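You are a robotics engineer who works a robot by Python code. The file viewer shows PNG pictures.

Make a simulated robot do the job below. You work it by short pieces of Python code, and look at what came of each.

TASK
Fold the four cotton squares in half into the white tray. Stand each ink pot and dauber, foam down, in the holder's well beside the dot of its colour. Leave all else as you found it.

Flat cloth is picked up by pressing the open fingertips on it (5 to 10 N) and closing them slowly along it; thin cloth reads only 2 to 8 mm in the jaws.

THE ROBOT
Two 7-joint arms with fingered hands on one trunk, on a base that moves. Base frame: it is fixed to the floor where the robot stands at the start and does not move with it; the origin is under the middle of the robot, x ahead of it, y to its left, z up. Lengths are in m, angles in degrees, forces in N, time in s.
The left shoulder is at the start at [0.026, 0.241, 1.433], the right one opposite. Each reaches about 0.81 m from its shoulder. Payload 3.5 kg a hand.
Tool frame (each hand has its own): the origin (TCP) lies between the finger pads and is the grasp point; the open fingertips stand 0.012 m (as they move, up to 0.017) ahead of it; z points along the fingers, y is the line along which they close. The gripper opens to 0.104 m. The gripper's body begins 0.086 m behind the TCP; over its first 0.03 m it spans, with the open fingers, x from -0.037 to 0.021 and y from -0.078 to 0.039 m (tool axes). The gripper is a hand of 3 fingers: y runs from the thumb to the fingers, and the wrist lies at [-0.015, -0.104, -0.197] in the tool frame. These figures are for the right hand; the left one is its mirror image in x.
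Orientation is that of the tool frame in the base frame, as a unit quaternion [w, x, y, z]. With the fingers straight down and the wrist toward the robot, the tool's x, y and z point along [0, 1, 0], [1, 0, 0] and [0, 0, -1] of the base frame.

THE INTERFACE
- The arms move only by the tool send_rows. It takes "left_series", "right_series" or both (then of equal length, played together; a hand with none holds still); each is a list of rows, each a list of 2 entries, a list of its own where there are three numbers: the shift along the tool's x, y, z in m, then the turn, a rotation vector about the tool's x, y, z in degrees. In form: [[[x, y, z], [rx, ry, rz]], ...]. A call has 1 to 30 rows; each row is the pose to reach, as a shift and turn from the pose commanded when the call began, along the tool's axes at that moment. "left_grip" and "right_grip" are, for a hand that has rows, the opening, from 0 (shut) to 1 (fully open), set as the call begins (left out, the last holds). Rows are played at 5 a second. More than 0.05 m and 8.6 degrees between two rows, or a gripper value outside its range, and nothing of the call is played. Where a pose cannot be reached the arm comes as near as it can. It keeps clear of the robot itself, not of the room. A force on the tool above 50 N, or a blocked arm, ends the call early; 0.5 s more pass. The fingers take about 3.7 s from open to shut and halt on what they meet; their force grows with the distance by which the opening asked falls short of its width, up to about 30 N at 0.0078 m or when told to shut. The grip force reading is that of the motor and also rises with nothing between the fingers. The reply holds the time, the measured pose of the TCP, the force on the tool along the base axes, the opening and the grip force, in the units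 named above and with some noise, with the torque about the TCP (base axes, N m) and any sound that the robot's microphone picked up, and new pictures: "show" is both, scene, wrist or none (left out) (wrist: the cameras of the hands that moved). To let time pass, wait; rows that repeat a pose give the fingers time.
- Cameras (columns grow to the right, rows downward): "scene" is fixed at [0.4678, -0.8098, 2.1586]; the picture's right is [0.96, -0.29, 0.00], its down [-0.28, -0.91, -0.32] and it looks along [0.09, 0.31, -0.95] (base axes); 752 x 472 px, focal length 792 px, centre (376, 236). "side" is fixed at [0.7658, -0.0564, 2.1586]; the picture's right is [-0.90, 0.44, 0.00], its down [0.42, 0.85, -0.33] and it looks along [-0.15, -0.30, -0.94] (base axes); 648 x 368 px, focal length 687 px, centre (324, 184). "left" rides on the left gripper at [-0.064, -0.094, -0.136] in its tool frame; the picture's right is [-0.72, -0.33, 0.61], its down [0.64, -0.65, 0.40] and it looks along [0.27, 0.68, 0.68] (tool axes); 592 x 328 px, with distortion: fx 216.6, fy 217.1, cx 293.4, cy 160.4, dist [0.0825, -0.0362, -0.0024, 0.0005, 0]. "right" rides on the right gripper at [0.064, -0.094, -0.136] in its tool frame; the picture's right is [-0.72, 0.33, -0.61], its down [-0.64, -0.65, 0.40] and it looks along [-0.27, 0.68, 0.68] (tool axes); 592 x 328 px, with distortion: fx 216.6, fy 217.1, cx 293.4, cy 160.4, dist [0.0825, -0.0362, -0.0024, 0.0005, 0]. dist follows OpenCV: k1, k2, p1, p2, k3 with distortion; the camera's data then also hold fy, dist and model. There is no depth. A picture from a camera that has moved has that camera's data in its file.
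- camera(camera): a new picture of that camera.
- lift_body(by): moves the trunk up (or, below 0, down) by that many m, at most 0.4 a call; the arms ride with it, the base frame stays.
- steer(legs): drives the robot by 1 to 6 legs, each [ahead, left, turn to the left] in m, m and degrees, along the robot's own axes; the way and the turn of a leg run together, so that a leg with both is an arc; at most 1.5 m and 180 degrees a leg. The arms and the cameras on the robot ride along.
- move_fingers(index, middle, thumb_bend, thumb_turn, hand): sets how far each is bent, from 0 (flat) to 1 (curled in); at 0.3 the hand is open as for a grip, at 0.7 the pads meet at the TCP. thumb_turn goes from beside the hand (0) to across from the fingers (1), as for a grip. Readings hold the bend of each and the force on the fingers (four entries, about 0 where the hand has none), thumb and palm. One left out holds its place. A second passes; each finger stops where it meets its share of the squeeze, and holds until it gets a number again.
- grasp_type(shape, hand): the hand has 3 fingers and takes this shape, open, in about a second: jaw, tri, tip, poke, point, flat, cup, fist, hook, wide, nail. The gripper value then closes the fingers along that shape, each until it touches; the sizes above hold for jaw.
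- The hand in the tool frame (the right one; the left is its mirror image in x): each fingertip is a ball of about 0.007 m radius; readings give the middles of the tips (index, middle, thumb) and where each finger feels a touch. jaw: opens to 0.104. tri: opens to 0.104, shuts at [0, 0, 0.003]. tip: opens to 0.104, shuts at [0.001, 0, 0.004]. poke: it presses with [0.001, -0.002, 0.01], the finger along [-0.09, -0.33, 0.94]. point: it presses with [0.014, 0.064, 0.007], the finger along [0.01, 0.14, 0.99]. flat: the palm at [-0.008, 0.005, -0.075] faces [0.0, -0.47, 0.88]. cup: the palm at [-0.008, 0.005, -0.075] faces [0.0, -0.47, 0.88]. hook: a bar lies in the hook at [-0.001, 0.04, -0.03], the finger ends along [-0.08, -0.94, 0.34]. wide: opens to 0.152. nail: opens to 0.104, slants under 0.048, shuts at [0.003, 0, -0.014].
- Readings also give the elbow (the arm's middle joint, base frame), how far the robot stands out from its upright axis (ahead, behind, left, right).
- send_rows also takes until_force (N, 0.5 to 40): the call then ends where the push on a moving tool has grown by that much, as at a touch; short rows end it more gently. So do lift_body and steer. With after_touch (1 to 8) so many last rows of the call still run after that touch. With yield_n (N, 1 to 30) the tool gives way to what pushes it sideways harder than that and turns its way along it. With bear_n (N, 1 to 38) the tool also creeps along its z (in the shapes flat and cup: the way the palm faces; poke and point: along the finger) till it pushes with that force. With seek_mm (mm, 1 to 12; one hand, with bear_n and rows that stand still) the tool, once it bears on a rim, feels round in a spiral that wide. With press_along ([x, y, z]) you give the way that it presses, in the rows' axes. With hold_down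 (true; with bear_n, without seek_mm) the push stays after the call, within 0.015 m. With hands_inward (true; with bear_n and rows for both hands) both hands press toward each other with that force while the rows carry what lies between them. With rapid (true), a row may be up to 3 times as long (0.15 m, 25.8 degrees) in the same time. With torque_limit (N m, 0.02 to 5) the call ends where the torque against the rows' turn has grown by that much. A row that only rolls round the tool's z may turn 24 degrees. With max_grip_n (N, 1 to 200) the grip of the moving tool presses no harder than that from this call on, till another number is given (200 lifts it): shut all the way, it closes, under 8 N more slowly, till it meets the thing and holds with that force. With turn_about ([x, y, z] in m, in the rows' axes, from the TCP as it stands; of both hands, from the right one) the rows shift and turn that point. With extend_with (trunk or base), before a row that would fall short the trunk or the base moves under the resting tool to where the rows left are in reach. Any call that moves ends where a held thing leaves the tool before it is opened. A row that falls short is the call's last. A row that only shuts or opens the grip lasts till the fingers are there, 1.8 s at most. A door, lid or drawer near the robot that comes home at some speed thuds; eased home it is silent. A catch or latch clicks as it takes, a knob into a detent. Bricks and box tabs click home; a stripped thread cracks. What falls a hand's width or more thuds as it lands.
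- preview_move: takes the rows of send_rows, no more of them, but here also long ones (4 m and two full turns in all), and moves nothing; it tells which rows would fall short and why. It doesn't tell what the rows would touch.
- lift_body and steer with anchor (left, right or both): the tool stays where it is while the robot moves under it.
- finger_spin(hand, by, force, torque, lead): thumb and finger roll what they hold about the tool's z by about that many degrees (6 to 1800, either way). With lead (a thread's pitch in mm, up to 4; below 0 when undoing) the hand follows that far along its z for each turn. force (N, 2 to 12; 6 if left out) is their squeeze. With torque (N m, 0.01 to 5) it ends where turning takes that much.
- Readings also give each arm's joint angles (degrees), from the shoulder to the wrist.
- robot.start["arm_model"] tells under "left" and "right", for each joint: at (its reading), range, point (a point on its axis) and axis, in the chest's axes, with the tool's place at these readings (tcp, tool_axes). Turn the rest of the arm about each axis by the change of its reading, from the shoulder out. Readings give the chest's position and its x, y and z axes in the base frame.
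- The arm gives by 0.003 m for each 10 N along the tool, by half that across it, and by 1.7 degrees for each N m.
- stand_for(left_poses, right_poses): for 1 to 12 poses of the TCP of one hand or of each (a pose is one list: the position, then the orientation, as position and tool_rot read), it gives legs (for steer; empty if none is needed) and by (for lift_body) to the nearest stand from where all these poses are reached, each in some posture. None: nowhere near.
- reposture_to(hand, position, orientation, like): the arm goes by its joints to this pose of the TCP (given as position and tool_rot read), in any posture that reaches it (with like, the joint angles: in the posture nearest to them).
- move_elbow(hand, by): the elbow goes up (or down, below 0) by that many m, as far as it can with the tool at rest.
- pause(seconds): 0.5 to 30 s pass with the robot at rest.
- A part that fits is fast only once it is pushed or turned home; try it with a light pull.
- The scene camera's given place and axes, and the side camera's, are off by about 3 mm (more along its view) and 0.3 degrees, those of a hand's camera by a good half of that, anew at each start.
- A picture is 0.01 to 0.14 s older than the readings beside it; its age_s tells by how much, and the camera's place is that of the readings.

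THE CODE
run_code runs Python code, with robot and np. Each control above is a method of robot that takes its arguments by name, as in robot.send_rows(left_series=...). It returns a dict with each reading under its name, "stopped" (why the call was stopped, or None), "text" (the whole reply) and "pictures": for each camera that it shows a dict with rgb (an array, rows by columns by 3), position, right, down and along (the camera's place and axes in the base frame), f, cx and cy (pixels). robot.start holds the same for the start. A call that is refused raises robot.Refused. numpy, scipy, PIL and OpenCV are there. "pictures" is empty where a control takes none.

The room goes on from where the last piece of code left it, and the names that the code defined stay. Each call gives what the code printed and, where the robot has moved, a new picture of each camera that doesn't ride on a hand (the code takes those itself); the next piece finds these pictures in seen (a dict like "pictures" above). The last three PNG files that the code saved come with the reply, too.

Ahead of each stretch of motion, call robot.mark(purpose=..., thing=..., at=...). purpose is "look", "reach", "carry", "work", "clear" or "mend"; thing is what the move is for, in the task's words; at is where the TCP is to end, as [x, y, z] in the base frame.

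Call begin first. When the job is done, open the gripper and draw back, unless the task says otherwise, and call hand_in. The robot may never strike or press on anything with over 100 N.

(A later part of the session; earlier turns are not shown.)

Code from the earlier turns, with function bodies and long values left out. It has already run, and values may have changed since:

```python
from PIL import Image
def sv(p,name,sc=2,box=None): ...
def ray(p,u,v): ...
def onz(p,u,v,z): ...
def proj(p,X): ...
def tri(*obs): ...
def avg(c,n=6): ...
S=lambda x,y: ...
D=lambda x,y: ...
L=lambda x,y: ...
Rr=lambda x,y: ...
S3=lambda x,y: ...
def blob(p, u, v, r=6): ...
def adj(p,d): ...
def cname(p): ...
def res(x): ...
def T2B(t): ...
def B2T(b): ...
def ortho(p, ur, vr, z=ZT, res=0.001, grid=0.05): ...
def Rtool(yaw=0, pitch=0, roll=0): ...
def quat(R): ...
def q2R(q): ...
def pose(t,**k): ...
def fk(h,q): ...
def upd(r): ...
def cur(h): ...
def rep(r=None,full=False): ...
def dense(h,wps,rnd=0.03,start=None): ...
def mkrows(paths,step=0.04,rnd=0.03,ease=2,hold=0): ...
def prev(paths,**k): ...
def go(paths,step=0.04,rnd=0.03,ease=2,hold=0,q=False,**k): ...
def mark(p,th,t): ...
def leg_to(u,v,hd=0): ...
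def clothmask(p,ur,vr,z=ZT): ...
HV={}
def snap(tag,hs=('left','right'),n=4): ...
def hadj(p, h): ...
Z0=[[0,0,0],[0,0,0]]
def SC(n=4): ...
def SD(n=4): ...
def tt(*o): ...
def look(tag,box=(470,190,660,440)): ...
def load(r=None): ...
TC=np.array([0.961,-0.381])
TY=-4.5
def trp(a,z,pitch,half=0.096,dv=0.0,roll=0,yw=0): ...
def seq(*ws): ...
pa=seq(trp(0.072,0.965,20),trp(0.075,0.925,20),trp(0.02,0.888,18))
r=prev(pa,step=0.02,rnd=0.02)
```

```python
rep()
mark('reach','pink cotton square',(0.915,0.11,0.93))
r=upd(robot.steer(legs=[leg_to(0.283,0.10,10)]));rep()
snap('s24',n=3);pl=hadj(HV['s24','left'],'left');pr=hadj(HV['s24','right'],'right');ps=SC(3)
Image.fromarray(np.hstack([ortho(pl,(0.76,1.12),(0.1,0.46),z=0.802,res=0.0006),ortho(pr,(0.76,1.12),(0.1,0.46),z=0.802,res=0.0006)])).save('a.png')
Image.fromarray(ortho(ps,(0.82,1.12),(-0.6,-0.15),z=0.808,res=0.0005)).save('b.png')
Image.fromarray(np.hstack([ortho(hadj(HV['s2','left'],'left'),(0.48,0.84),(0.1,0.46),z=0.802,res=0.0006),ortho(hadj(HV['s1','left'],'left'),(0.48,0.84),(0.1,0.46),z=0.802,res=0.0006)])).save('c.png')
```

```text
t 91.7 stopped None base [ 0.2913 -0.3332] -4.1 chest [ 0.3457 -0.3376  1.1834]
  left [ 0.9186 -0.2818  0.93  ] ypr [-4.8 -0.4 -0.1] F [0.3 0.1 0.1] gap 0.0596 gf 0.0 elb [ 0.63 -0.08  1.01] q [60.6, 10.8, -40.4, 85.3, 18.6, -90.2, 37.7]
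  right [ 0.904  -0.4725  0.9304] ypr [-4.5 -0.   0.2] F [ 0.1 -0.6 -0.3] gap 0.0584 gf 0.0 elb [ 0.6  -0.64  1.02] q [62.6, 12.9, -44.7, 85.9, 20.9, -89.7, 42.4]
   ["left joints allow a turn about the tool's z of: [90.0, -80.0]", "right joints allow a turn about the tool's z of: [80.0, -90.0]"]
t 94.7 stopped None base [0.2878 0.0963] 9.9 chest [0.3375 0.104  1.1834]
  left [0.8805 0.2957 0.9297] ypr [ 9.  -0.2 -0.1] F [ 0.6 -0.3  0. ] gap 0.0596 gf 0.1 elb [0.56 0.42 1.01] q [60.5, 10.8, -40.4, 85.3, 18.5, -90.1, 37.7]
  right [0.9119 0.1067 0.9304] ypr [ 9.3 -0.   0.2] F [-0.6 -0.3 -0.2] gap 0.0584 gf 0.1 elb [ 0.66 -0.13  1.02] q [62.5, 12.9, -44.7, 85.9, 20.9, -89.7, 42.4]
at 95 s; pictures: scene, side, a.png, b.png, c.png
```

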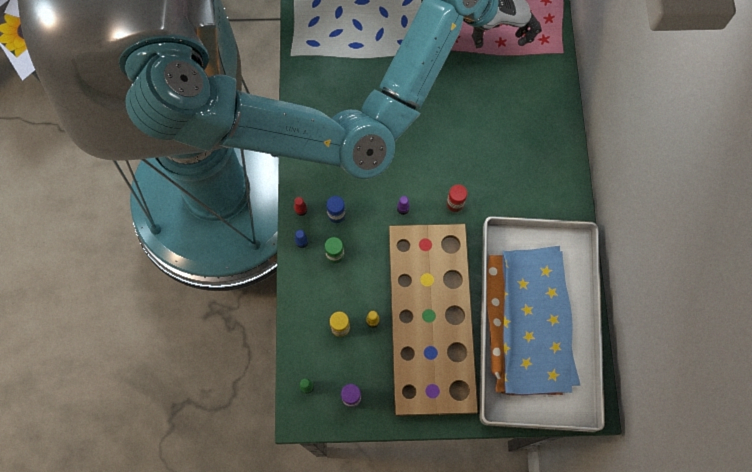

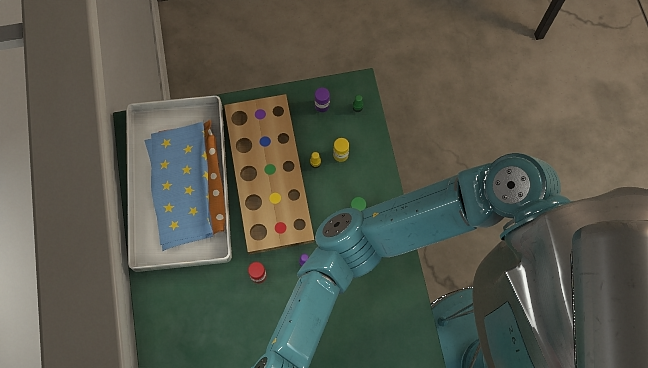

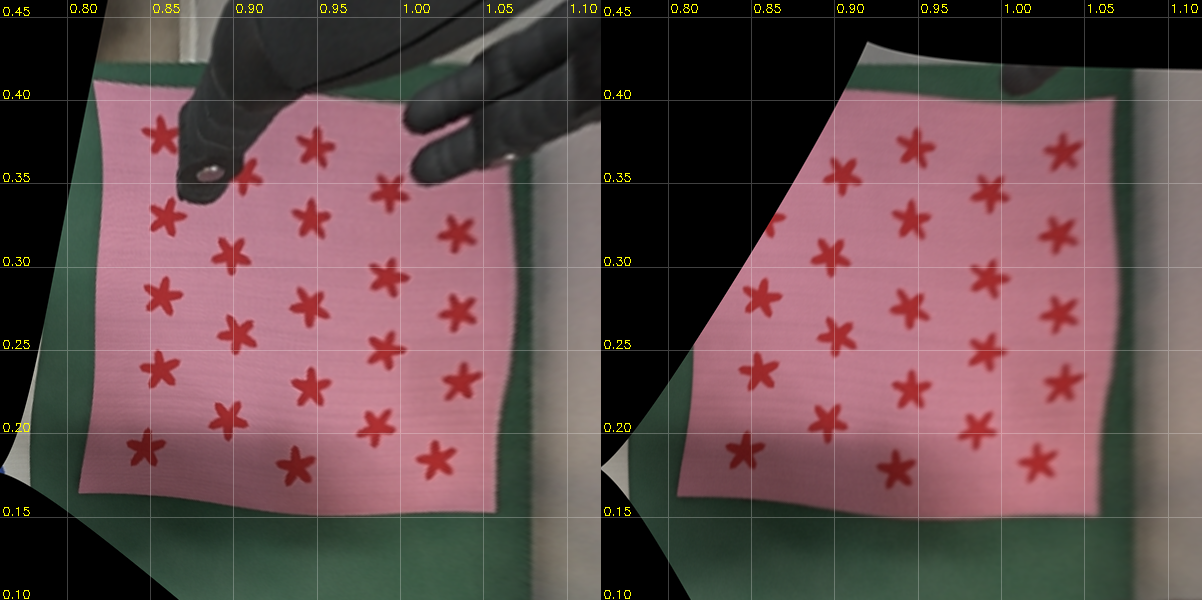

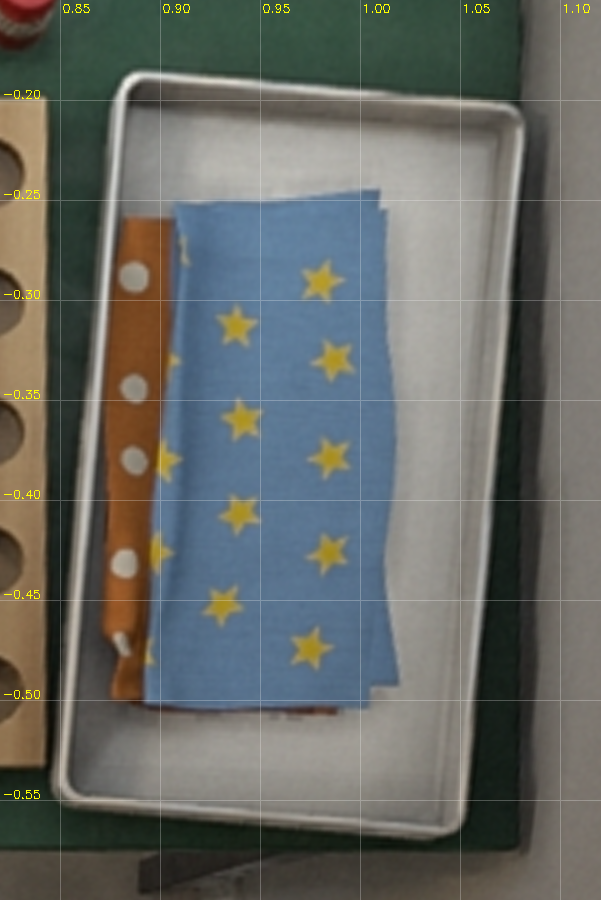

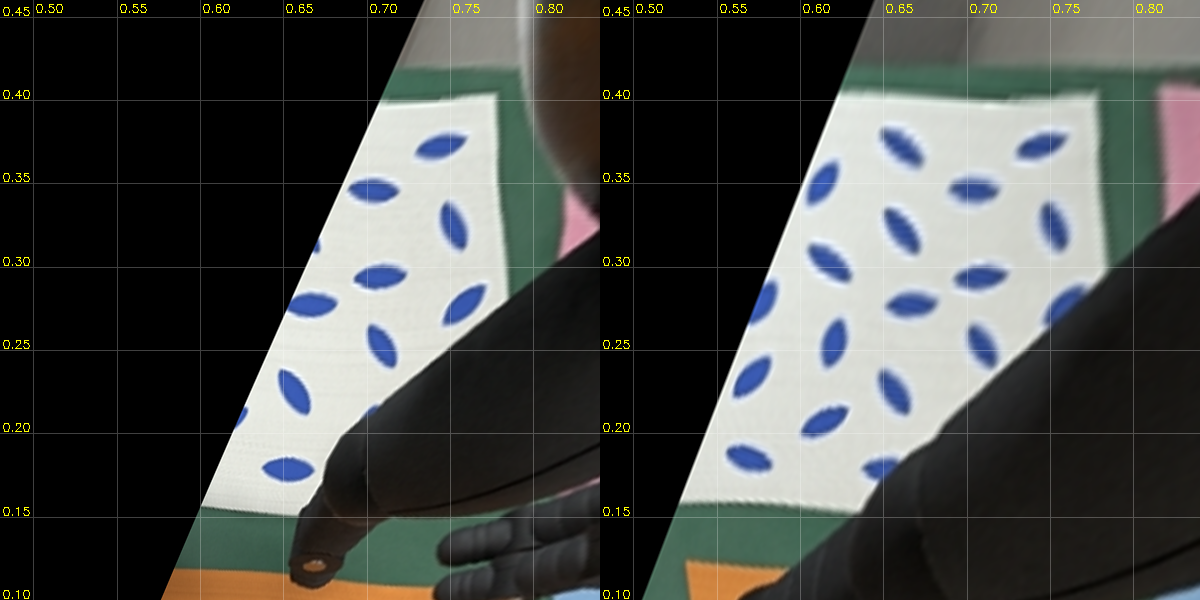

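```python
RPn=Rtool(yaw=-2.2,pitch=0.3)
pa={'left':[((0.942,0.372,0.87),RPn),((0.942,0.372,0.817),RPn)],'right':[((0.935,0.183,0.87),RPn),((0.935,0.183,0.818),RPn)]}
r=prev(pa,step=0.028)
if 'every row is in reach' in r['text']:
    mark('reach','pink cotton square',(0.935,0.183,0.813))
    go(pa,step=0.028,left_grip=0.65,right_grip=0.65,q=True)
    r=upd(robot.send_rows(left_series=[Z0]*7,right_series=[Z0]*7,bear_n=8));rep(full=True);load()
```

```text
every row is in reach
left fingertips at the last pose, as now bent (base frame): [[1.04, 0.096, 0.813], [1.045, 0.113, 0.813], [0.97, 0.124, 0.814]]
right fingertips at the last pose, as now bent (base frame): [[0.988, -0.073, 0.814], [0.982, -0.089, 0.814], [0.914, -0.056, 0.815]]
t 98.4 stopped None base [0.2878 0.0966] 9.9 chest [0.3359 0.104  1.1838]
  left [0.9423 0.3716 0.8115] ypr [-2.1  0.8 -0.1] F [-0.5  0.5  7.1] gap 0.066 gf 0.1 elb [0.56 0.42 1.02] q [61.6, 10.4, -38.3, 49.1, 29.5, -54.8, 10.1]
     [0.0, 0.0, 0.0, 0.0, 0.0, 0.0] [[-0.006, 0.0408, 0.004], [0.0109, 0.0392, 0.0035], [-0.0003, -0.0429, 0.0019]]
  right [0.9354 0.1832 0.8136] ypr [-1.8  0.5 -0.2] F [-0.7 -1.   7.6] gap 0.0668 gf 0.1 elb [ 0.65 -0.04  1.04] q [67.1, -4.0, -61.8, 47.4, 14.7, -68.6, 62.4]
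     [0.0, 0.0, 0.0, 0.1, 0.0, 0.0] [[0.0059, 0.0414, 0.0041], [-0.0108, 0.0418, 0.0037], [0.0006, -0.0422, 0.0029]]
   ["left joints allow a turn about the tool's z of: [30.0, -50.0]", "right joints allow a turn about the tool's z of: [20.0, -70.0]"]
left F [-0.1273  0.4317  5.27  ] M [ 0.0857 -0.1633  0.03  ] centre of load du 0.0313 dv 0.0154
right F [-0.0324 -0.4543  5.88  ] M [-0.1001 -0.0893 -0.01  ] centre of load du 0.0152 dv -0.0162
at 98 s; pictures: scene, side
```

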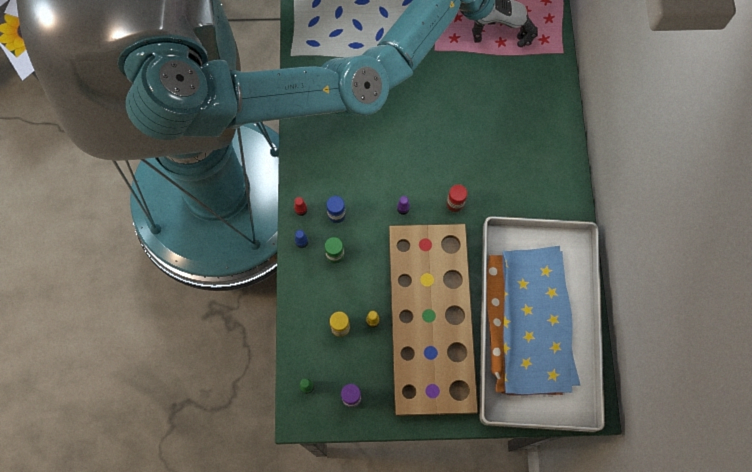

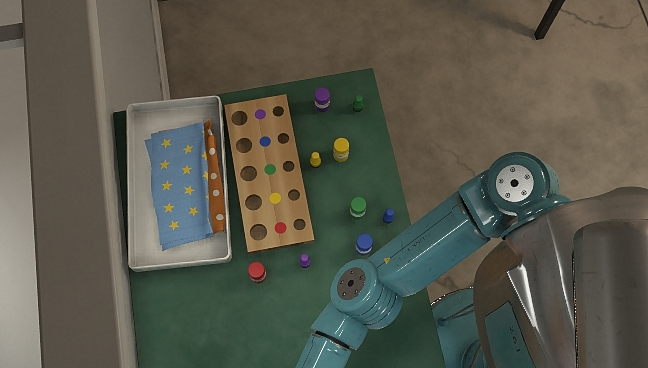

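```python
mark('work','pink cotton square',(0.935,0.183,0.813))
r=upd(robot.send_rows(left_series=[[[0,0,0],[-0.35,0,0]]]*12,right_series=[[[0,0,0],[-0.15,0,0]]]*12,bear_n=8,left_grip=0.15,right_grip=0.15,max_grip_n=7.5));rep(full=True);load()
snap('s25',n=1);sv(HV['s25','left'],'a.png');sv(HV['s25','right'],'b.png')
```

```text
t 101.3 stopped None base [0.2879 0.0966] 9.9 chest [0.3357 0.1042 1.1838]
  left [0.9404 0.3717 0.8113] ypr [-2.1  0.2 -0.1] F [-5.3  0.4  8.3] gap 0.0152 gf 6.8 elb [0.56 0.42 1.02] q [61.7, 10.4, -38.3, 49.1, 29.7, -55.5, 9.9]
     [0.0, 0.0, 0.1, 0.1, 0.6, 0.0] [[-0.0045, 0.0034, 0.0021], [0.01, 0.0112, 0.003], [0.0002, -0.0203, 0.0028]]
  right [0.934  0.1843 0.8129] ypr [-2.1  0.4  0.1] F [-1.3  0.7  4.9] gap 0.0232 gf 7.6 elb [ 0.65 -0.04  1.04] q [66.9, -3.9, -61.7, 47.7, 14.5, -68.8, 62.9]
     [0.0, 0.0, 0.0, 0.0, 0.1, 0.0] [[0.0063, 0.0062, 0.002], [-0.01, 0.018, 0.0022], [0.0004, -0.0167, 0.002]]
   ["left joints allow a turn about the tool's z of: [30.0, -50.0]", "right joints allow a turn about the tool's z of: [20.0, -70.0]"]
left F [-3.1973 -0.2441  8.13  ] M [-0.0074  0.257   0.    ] centre of load du -0.0273 dv -0.0006
right F [-2.6371 -0.3617  7.63  ] M [0.0133 0.0658 0.04  ] centre of load du -0.0048 dv 0.0023
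at 102 s; pictures: scene, side, a.png, b.png
```

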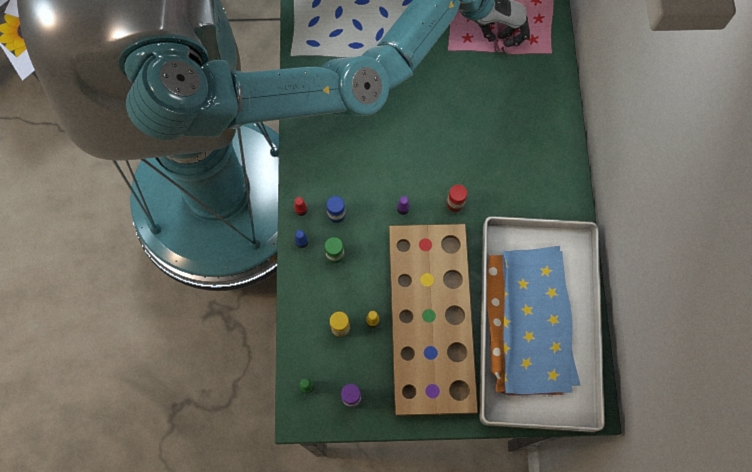

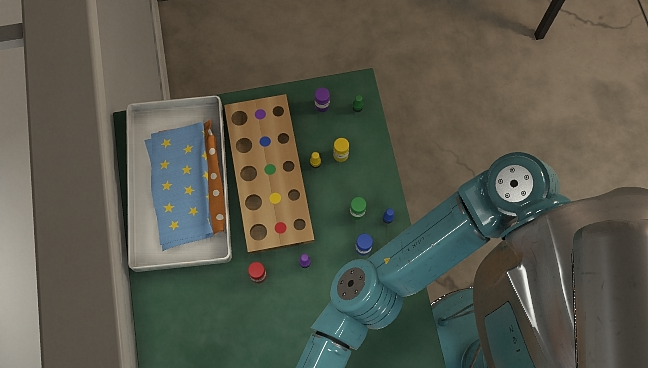

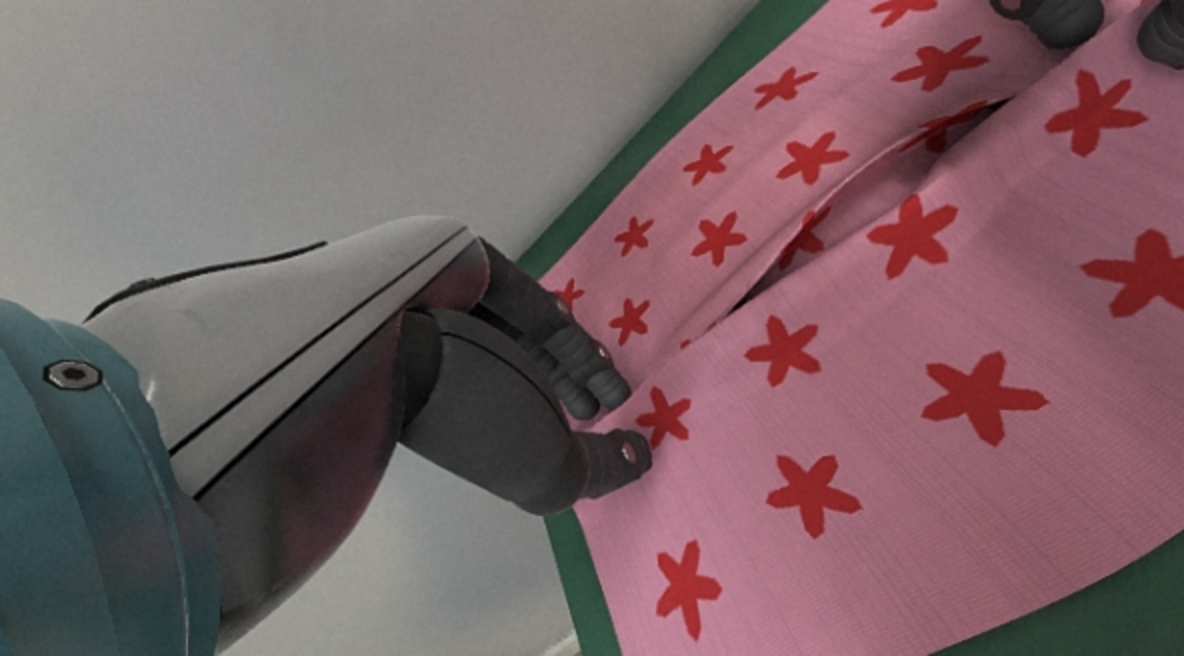

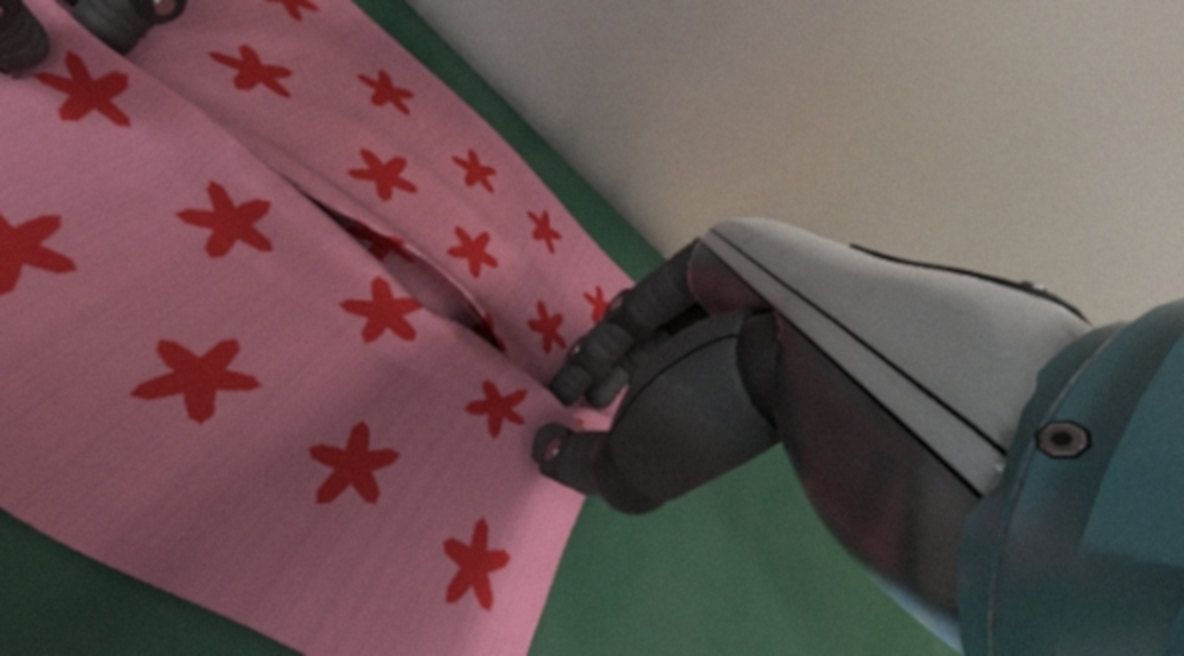

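```python
snap('s25',n=4);sv(HV['s25','left'],'a.png',7,(250,110,420,260));sv(HV['s25','right'],'b.png',7,(180,110,350,260))
Image.fromarray(np.hstack([ortho(hadj(HV['s25',h],h),(0.8,1.08),(0.12,0.43),z=0.803,res=0.0005) for h in('left','right')])).save('c.png')
```

```text
at 102 s; pictures: a.png, b.png, c.png
```

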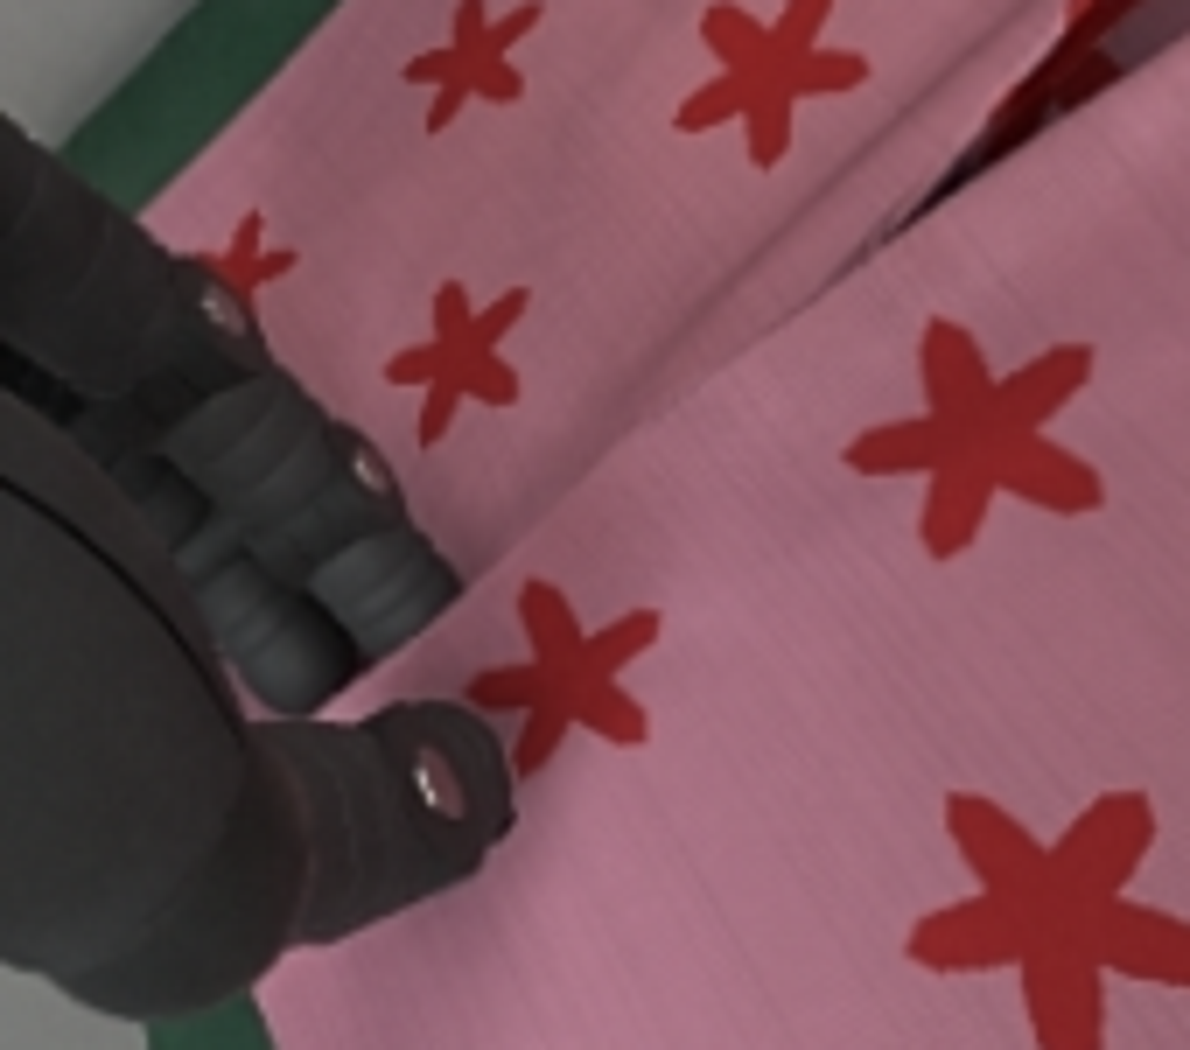

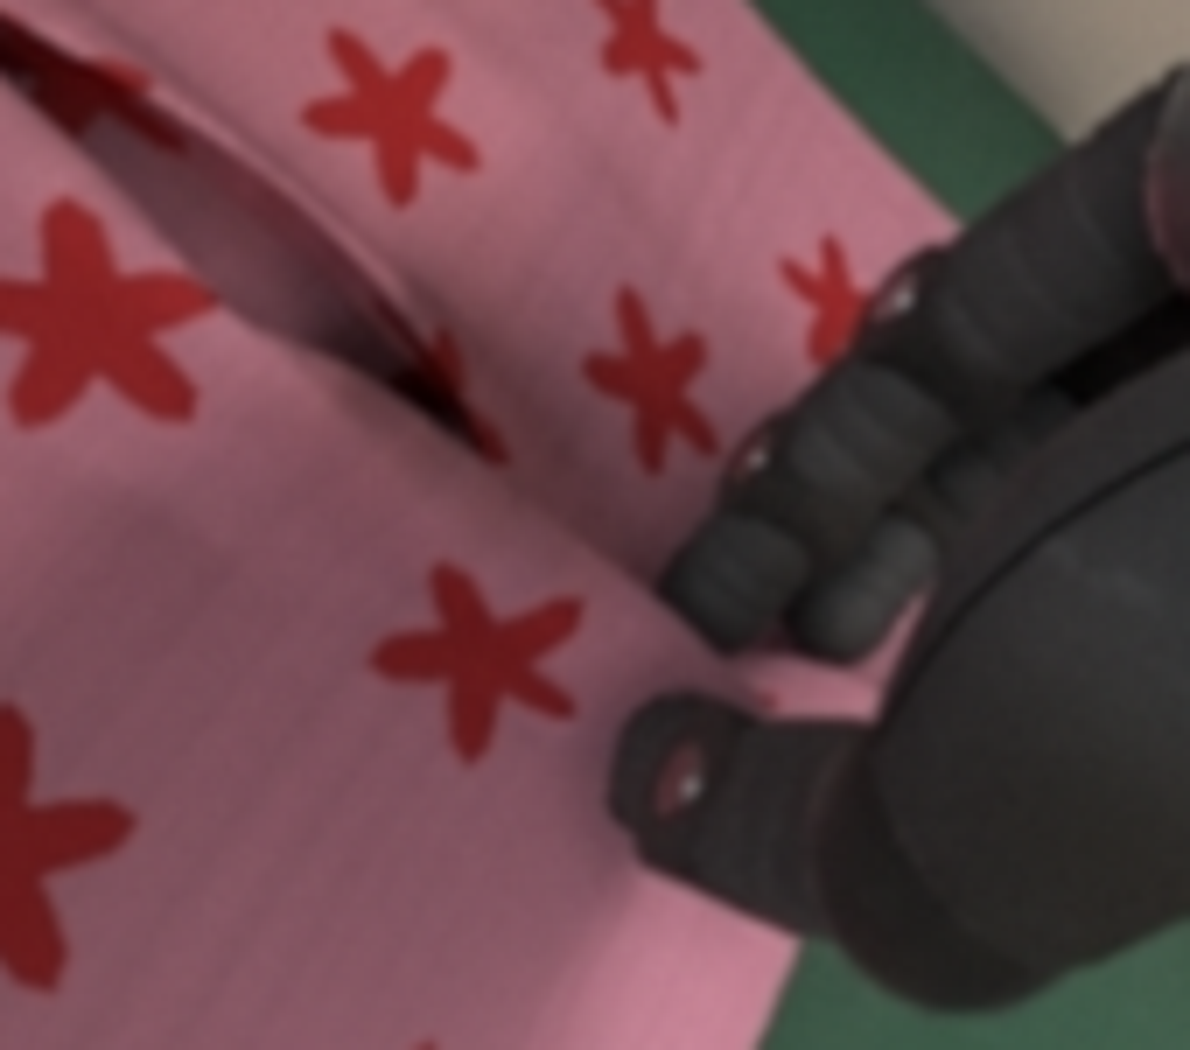

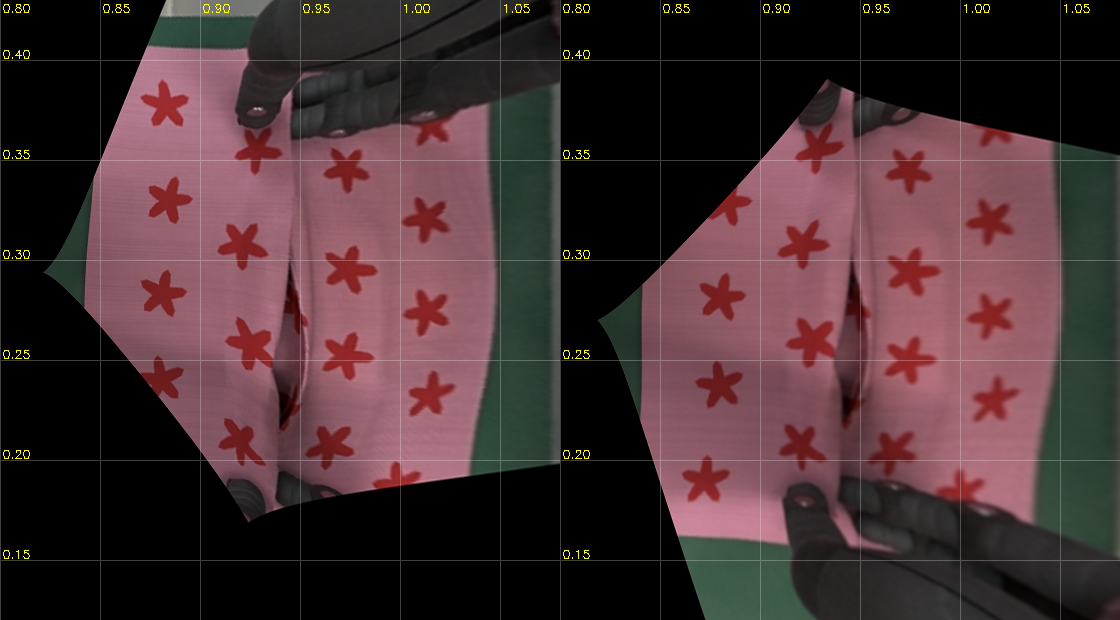

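```python
rows=[[[0,0,-0.001],[0,0,0]]]*6
r=upd(robot.send_rows(left_series=rows,right_series=rows,left_grip=0,right_grip=0,max_grip_n=11));rep(full=True);load()
snap('s26',n=2);sv(HV['s26','left'],'a.png',4,(230,20,530,280));sv(HV['s26','right'],'b.png',4,(60,20,360,280))
Image.fromarray(np.hstack([ortho(hadj(HV['s26',h],h),(0.8,1.08),(0.12,0.43),z=0.803,res=0.0005) for h in('left','right')])).save('c.png')
```

```text
t 103.8 stopped None base [0.2878 0.0966] 9.9 chest [0.3362 0.1039 1.1838]
  left [0.9418 0.371  0.8116] ypr [-2.1  0.7 -0.1] F [ 0.1 -1.5  4.9] gap 0.0 gf 11.4 elb [0.56 0.42 1.02] q [61.5, 10.4, -38.3, 49.4, 29.6, -55.1, 10.1]
     [0.1, 0.0, 0.0, 0.0, 2.0, 0.1] [[-0.0041, -0.0004, 0.003], [0.0108, 0.0009, 0.0021], [-0.0004, -0.0127, 0.0028]]
  right [0.9348 0.184  0.8136] ypr [-2.4  0.7  0.2] F [-0.6  0.2  7.2] gap 0.004 gf 10.5 elb [ 0.65 -0.04  1.04] q [66.8, -3.8, -61.7, 48.0, 14.3, -68.9, 63.2]
     [0.1, 0.1, 0.0, 0.0, 0.1, 0.0] [[0.007, 0.0021, 0.004], [-0.0111, 0.0078, 0.0033], [0.0009, -0.0117, 0.0024]]
   ["left joints allow a turn about the tool's z of: [30.0, -50.0]", "right joints allow a turn about the tool's z of: [20.0, -70.0]"]
left F [-0.3018 -0.0714  4.97  ] M [-0.0577  0.0983  0.02  ] centre of load du -0.0191 dv -0.0115
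right F [-0.2962  0.1374  6.39  ] M [0.0237 0.0271 0.    ] centre of load du -0.0037 dv 0.0035
at 104 s; pictures: scene, side, a.png, b.png, c.png
```

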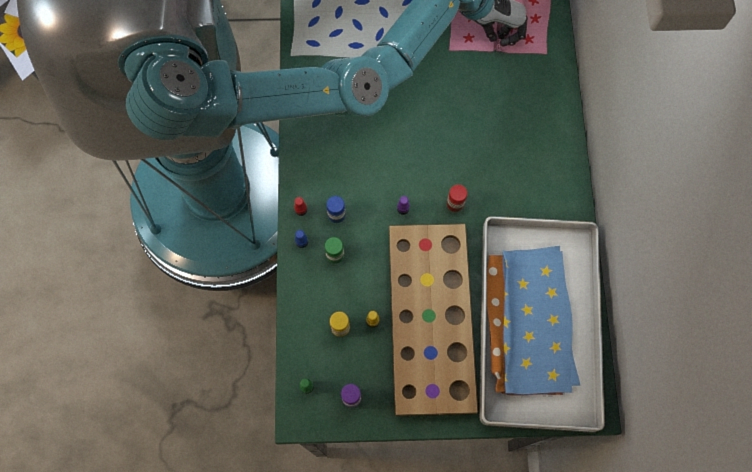

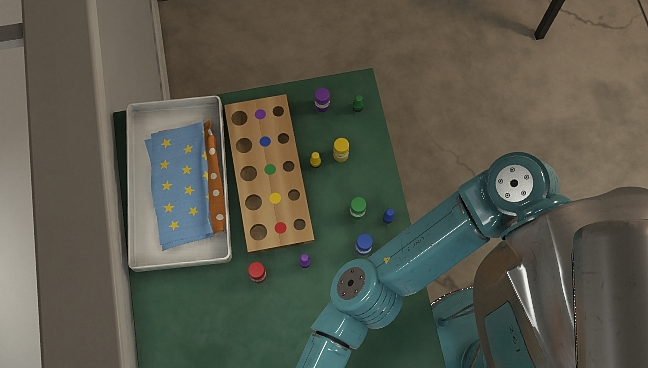

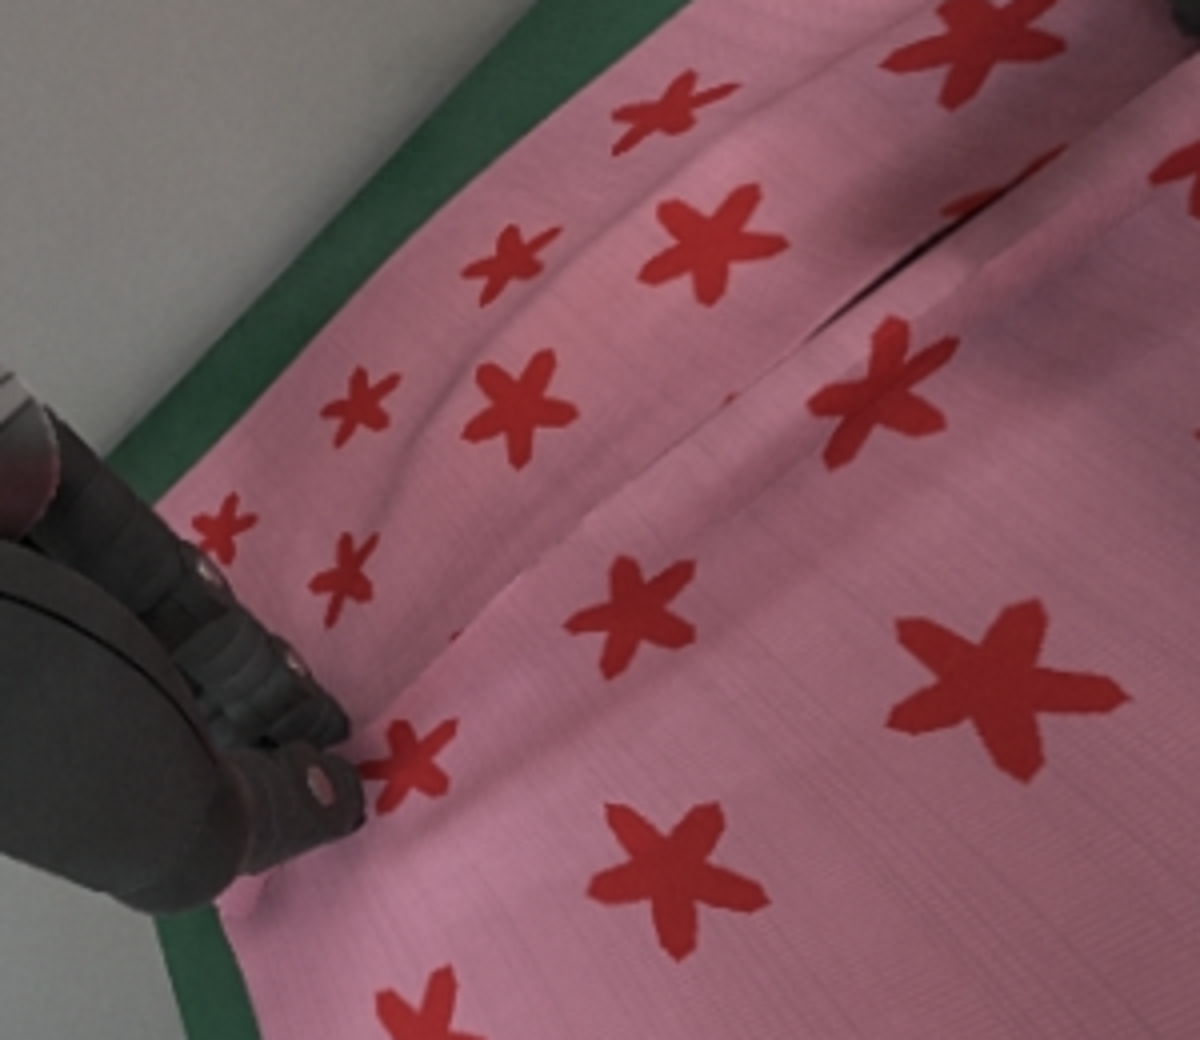

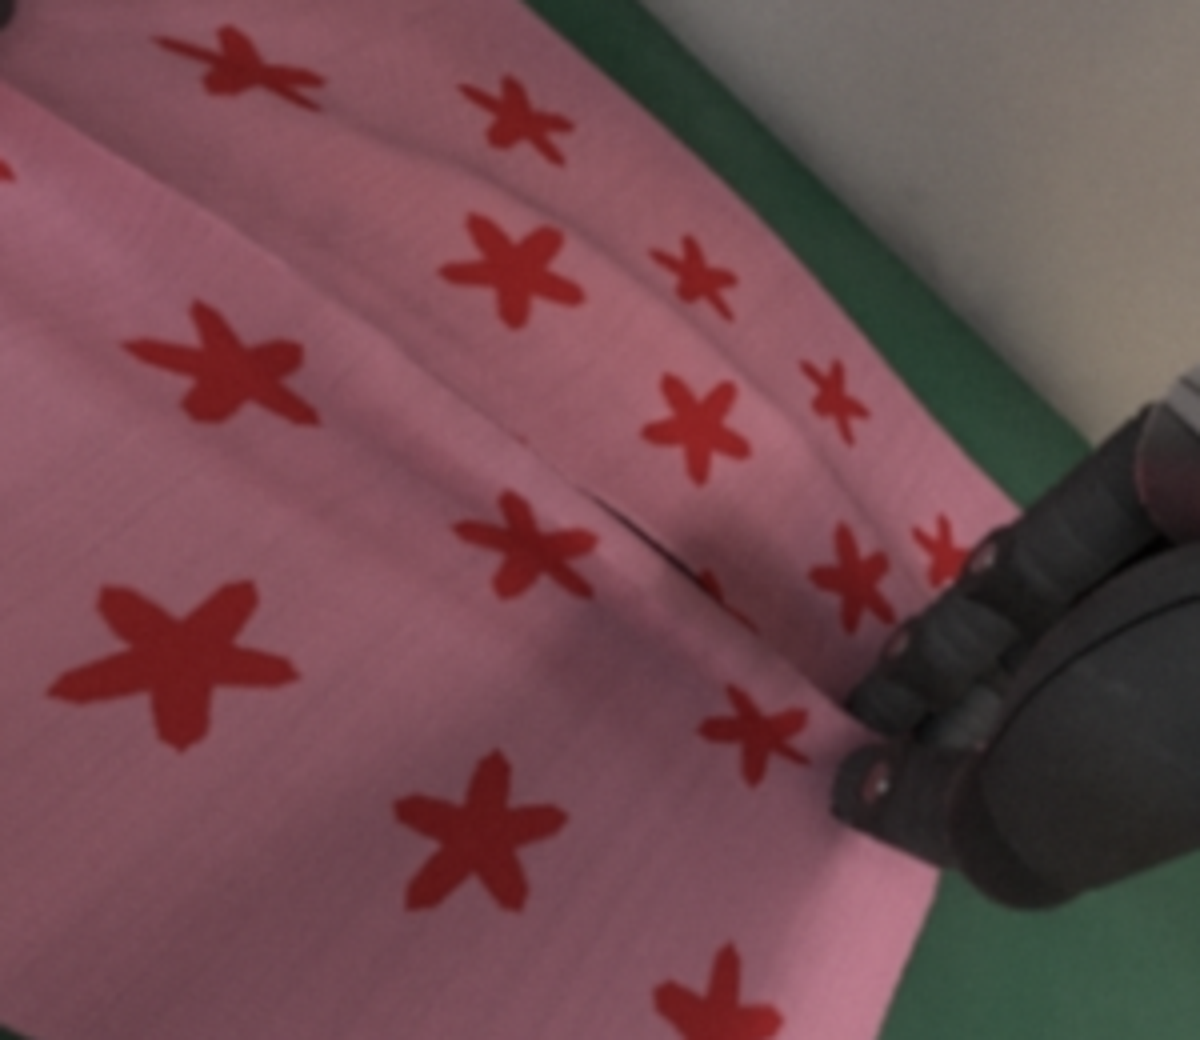

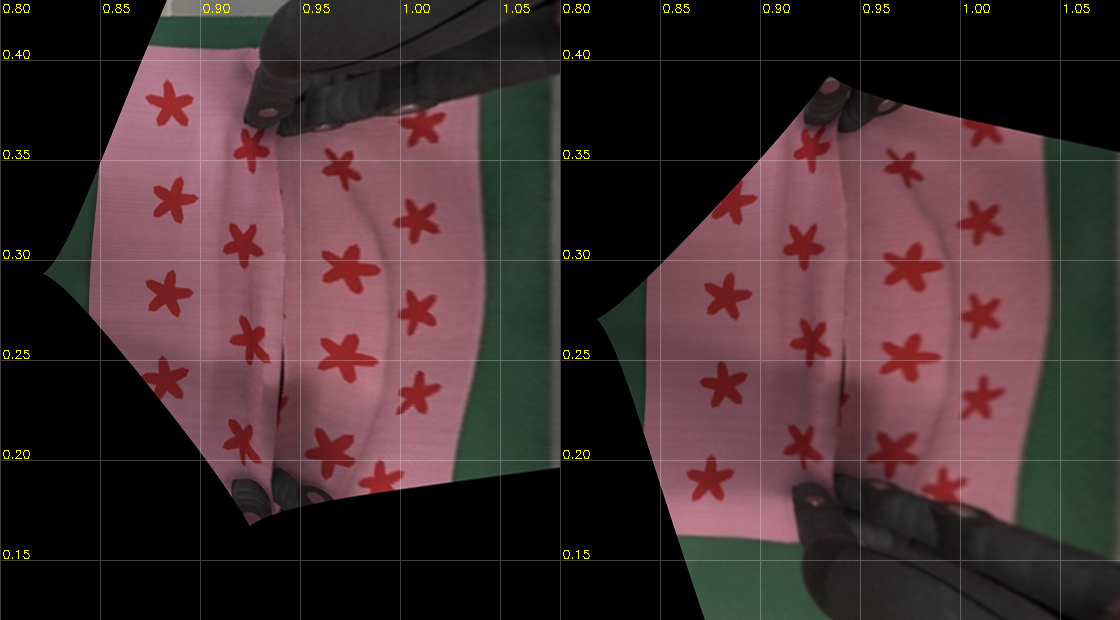

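```python
mark('work','pink cotton square',(0.93,0.183,0.985))
RQ=Rtool(yaw=-2.2,pitch=3)
go({'left':[((0.940,0.372,0.855),RQ)],'right':[((0.933,0.183,0.855),RQ)]},step=0.015,ease=1,q=True);rep(full=True)
snap('s27',n=2);sv(HV['s27','left'],'a.png');sv(HV['s27','right'],'b.png');sv(SC(2),'c.png',5,(400,0,600,100))
```

```text
t 105.3 stopped None base [0.2878 0.0966] 9.9 chest [0.3373 0.1045 1.1839]
  left [0.9399 0.3728 0.8512] ypr [-2.1  2.7 -0.2] F [-0.1 -2.4 -0.1] gap 0.0 gf 11.3 elb [0.55 0.44 1.02] q [60.8, 13.7, -37.3, 59.8, 29.0, -60.9, 13.0]
     [0.0, 0.0, 0.0, 0.0, 0.0, 0.1] [[-0.0041, -0.0004, 0.003], [0.0109, -0.0007, 0.002], [0.0011, -0.0132, 0.0029]]
  right [0.9334 0.1831 0.851 ] ypr [-2.3  2.5 -0. ] F [ 0.   2.6 -0.3] gap 0.0 gf 10.7 elb [ 0.66 -0.06  1.05] q [70.5, 0.3, -66.9, 57.3, 18.7, -74.7, 66.8]
     [0.1, 0.0, 0.1, 0.0, 0.1, 0.1] [[0.004, 0.0024, 0.004], [-0.0106, 0.0053, 0.0031], [0.0008, -0.0116, 0.0026]]
   ["left joints allow a turn about the tool's z of: [40.0, -70.0]", "right joints allow a turn about the tool's z of: [30.0, -80.0]"]
at 105 s; pictures: scene, side, a.png, b.png, c.png
```

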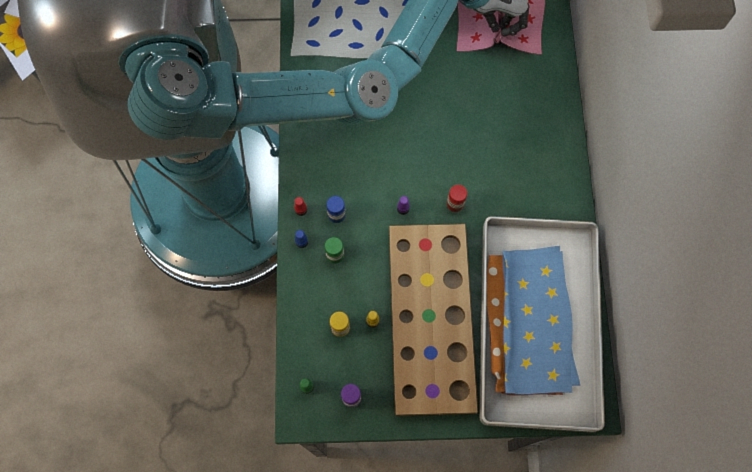

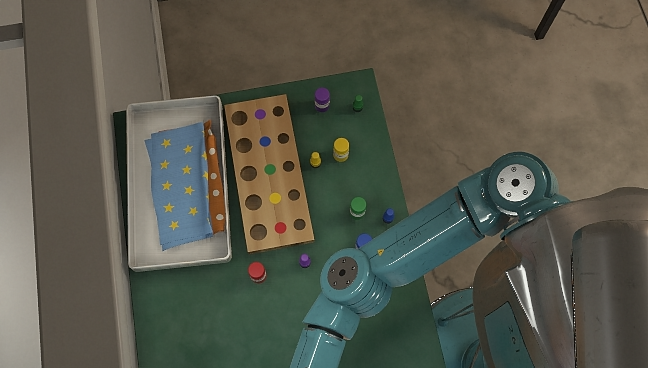

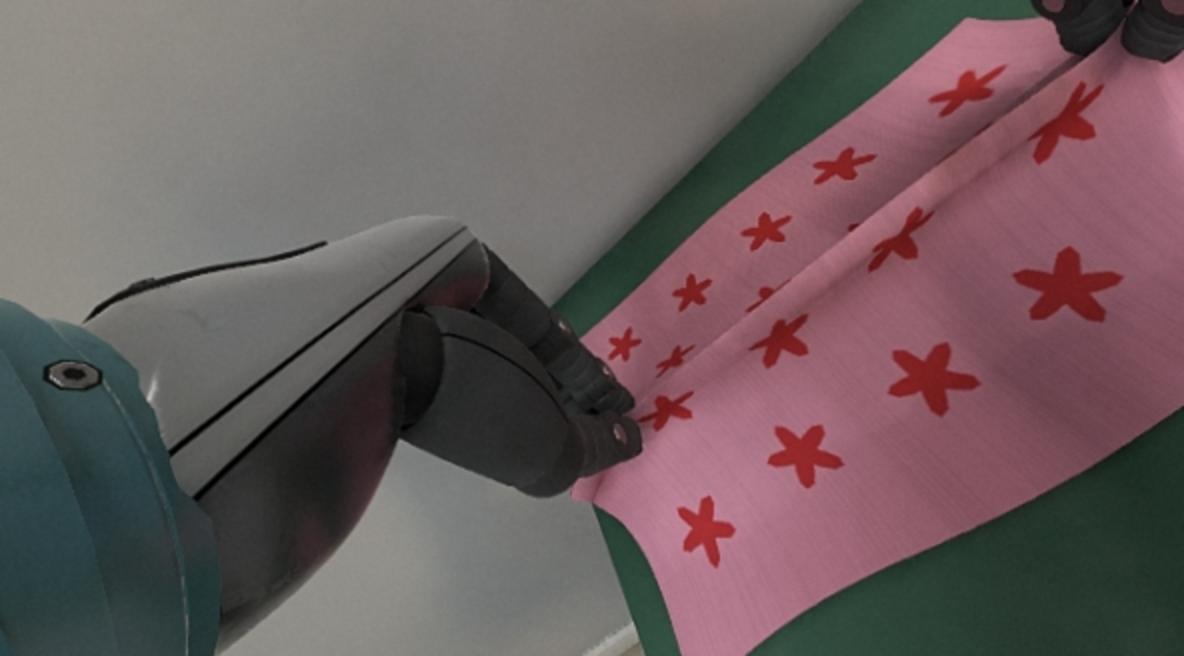

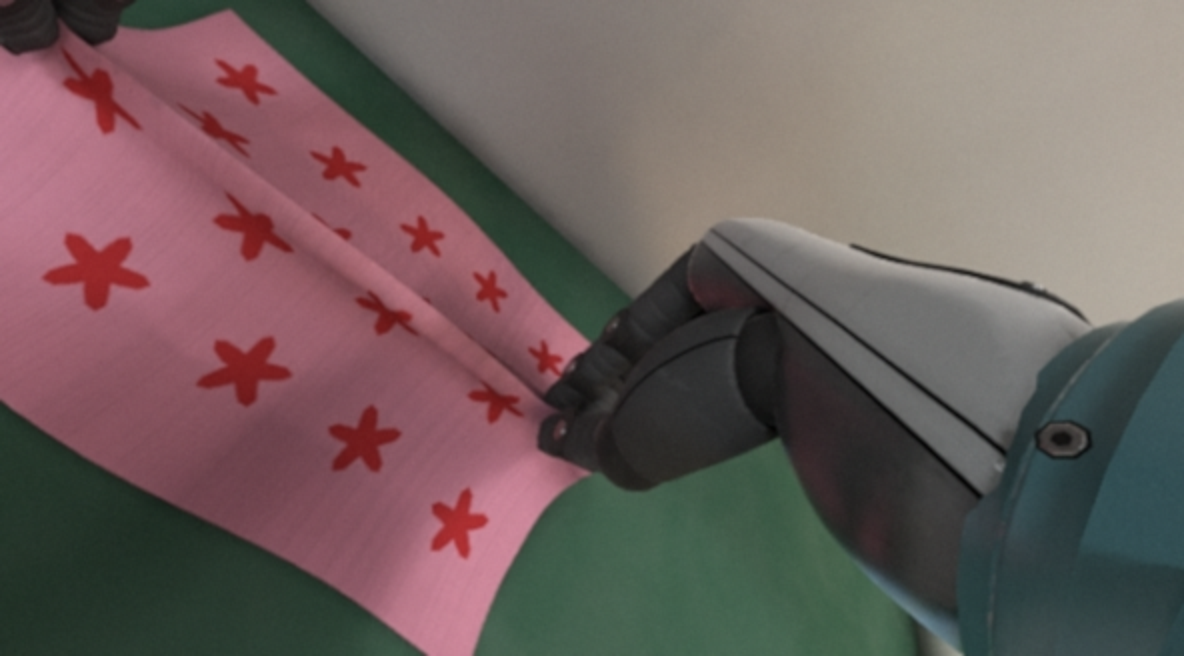

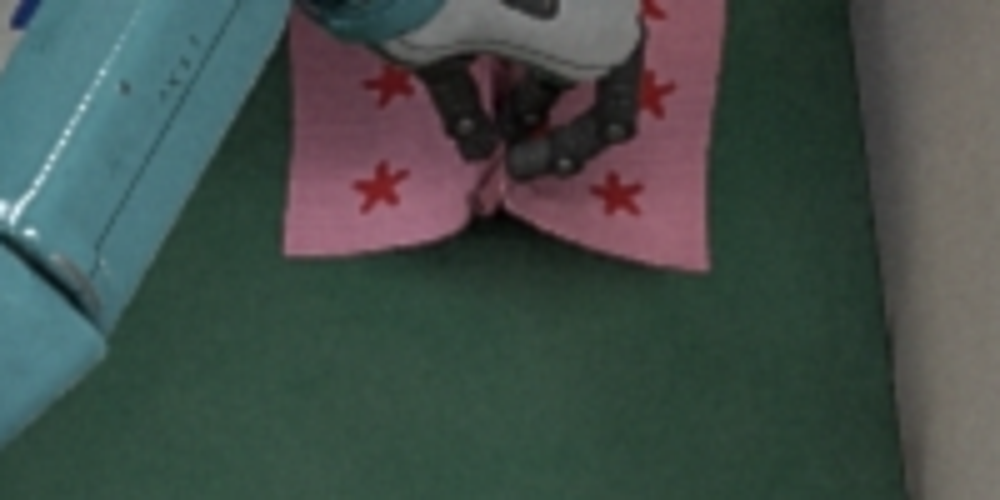

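```python
RQ=Rtool(yaw=3,pitch=15)
go({'left':[((0.938,0.3712,0.90),Rtool(yaw=-2,pitch=5)),((0.912,0.345,0.99),RQ)],'right':[((0.932,0.1843,0.90),Rtool(yaw=-2,pitch=5)),((0.925,0.1585,0.99),RQ)]},step=0.025,ease=1,q=True);rep(full=True)
snap('s28',n=2);sv(HV['s28','left'],'a.png');sv(HV['s28','right'],'b.png');sv(SC(2),'c.png',5,(400,0,600,100))
```

```text
t 107.2 stopped None base [0.2878 0.0966] 9.9 chest [0.3371 0.1043 1.1842]
  left [0.9113 0.3451 0.9908] ypr [ 2.9 15.2 -0.2] F [0.8 0.2 0. ] gap 0.0 gf 10.9 elb [0.54 0.46 1.02] q [59.4, 18.0, -34.6, 92.3, 19.1, -78.2, 28.9]
     [0.0, 0.1, 0.0, 0.0, 0.0, 0.0] [[-0.0041, -0.0004, 0.003], [0.0109, -0.0007, 0.002], [0.0011, -0.0132, 0.0029]]
  right [0.9249 0.1579 0.9903] ypr [ 3.2 15.5 -0.2] F [ 0.2 -0.7  0.5] gap 0.0 gf 11.1 elb [ 0.68 -0.12  1.08] q [76.1, 12.4, -64.7, 87.4, 16.7, -88.1, 65.6]
     [0.1, 0.0, 0.0, 0.0, 0.1, 0.0] [[0.004, 0.0024, 0.004], [-0.0106, 0.0053, 0.0031], [-0.0008, -0.0111, 0.003]]
   ["left joints allow a turn about the tool's z of: [100.0, -110.0]", "right joints allow a turn about the tool's z of: [80.0, -120.0]"]
at 108 s; pictures: scene, side, a.png, b.png, c.png
```

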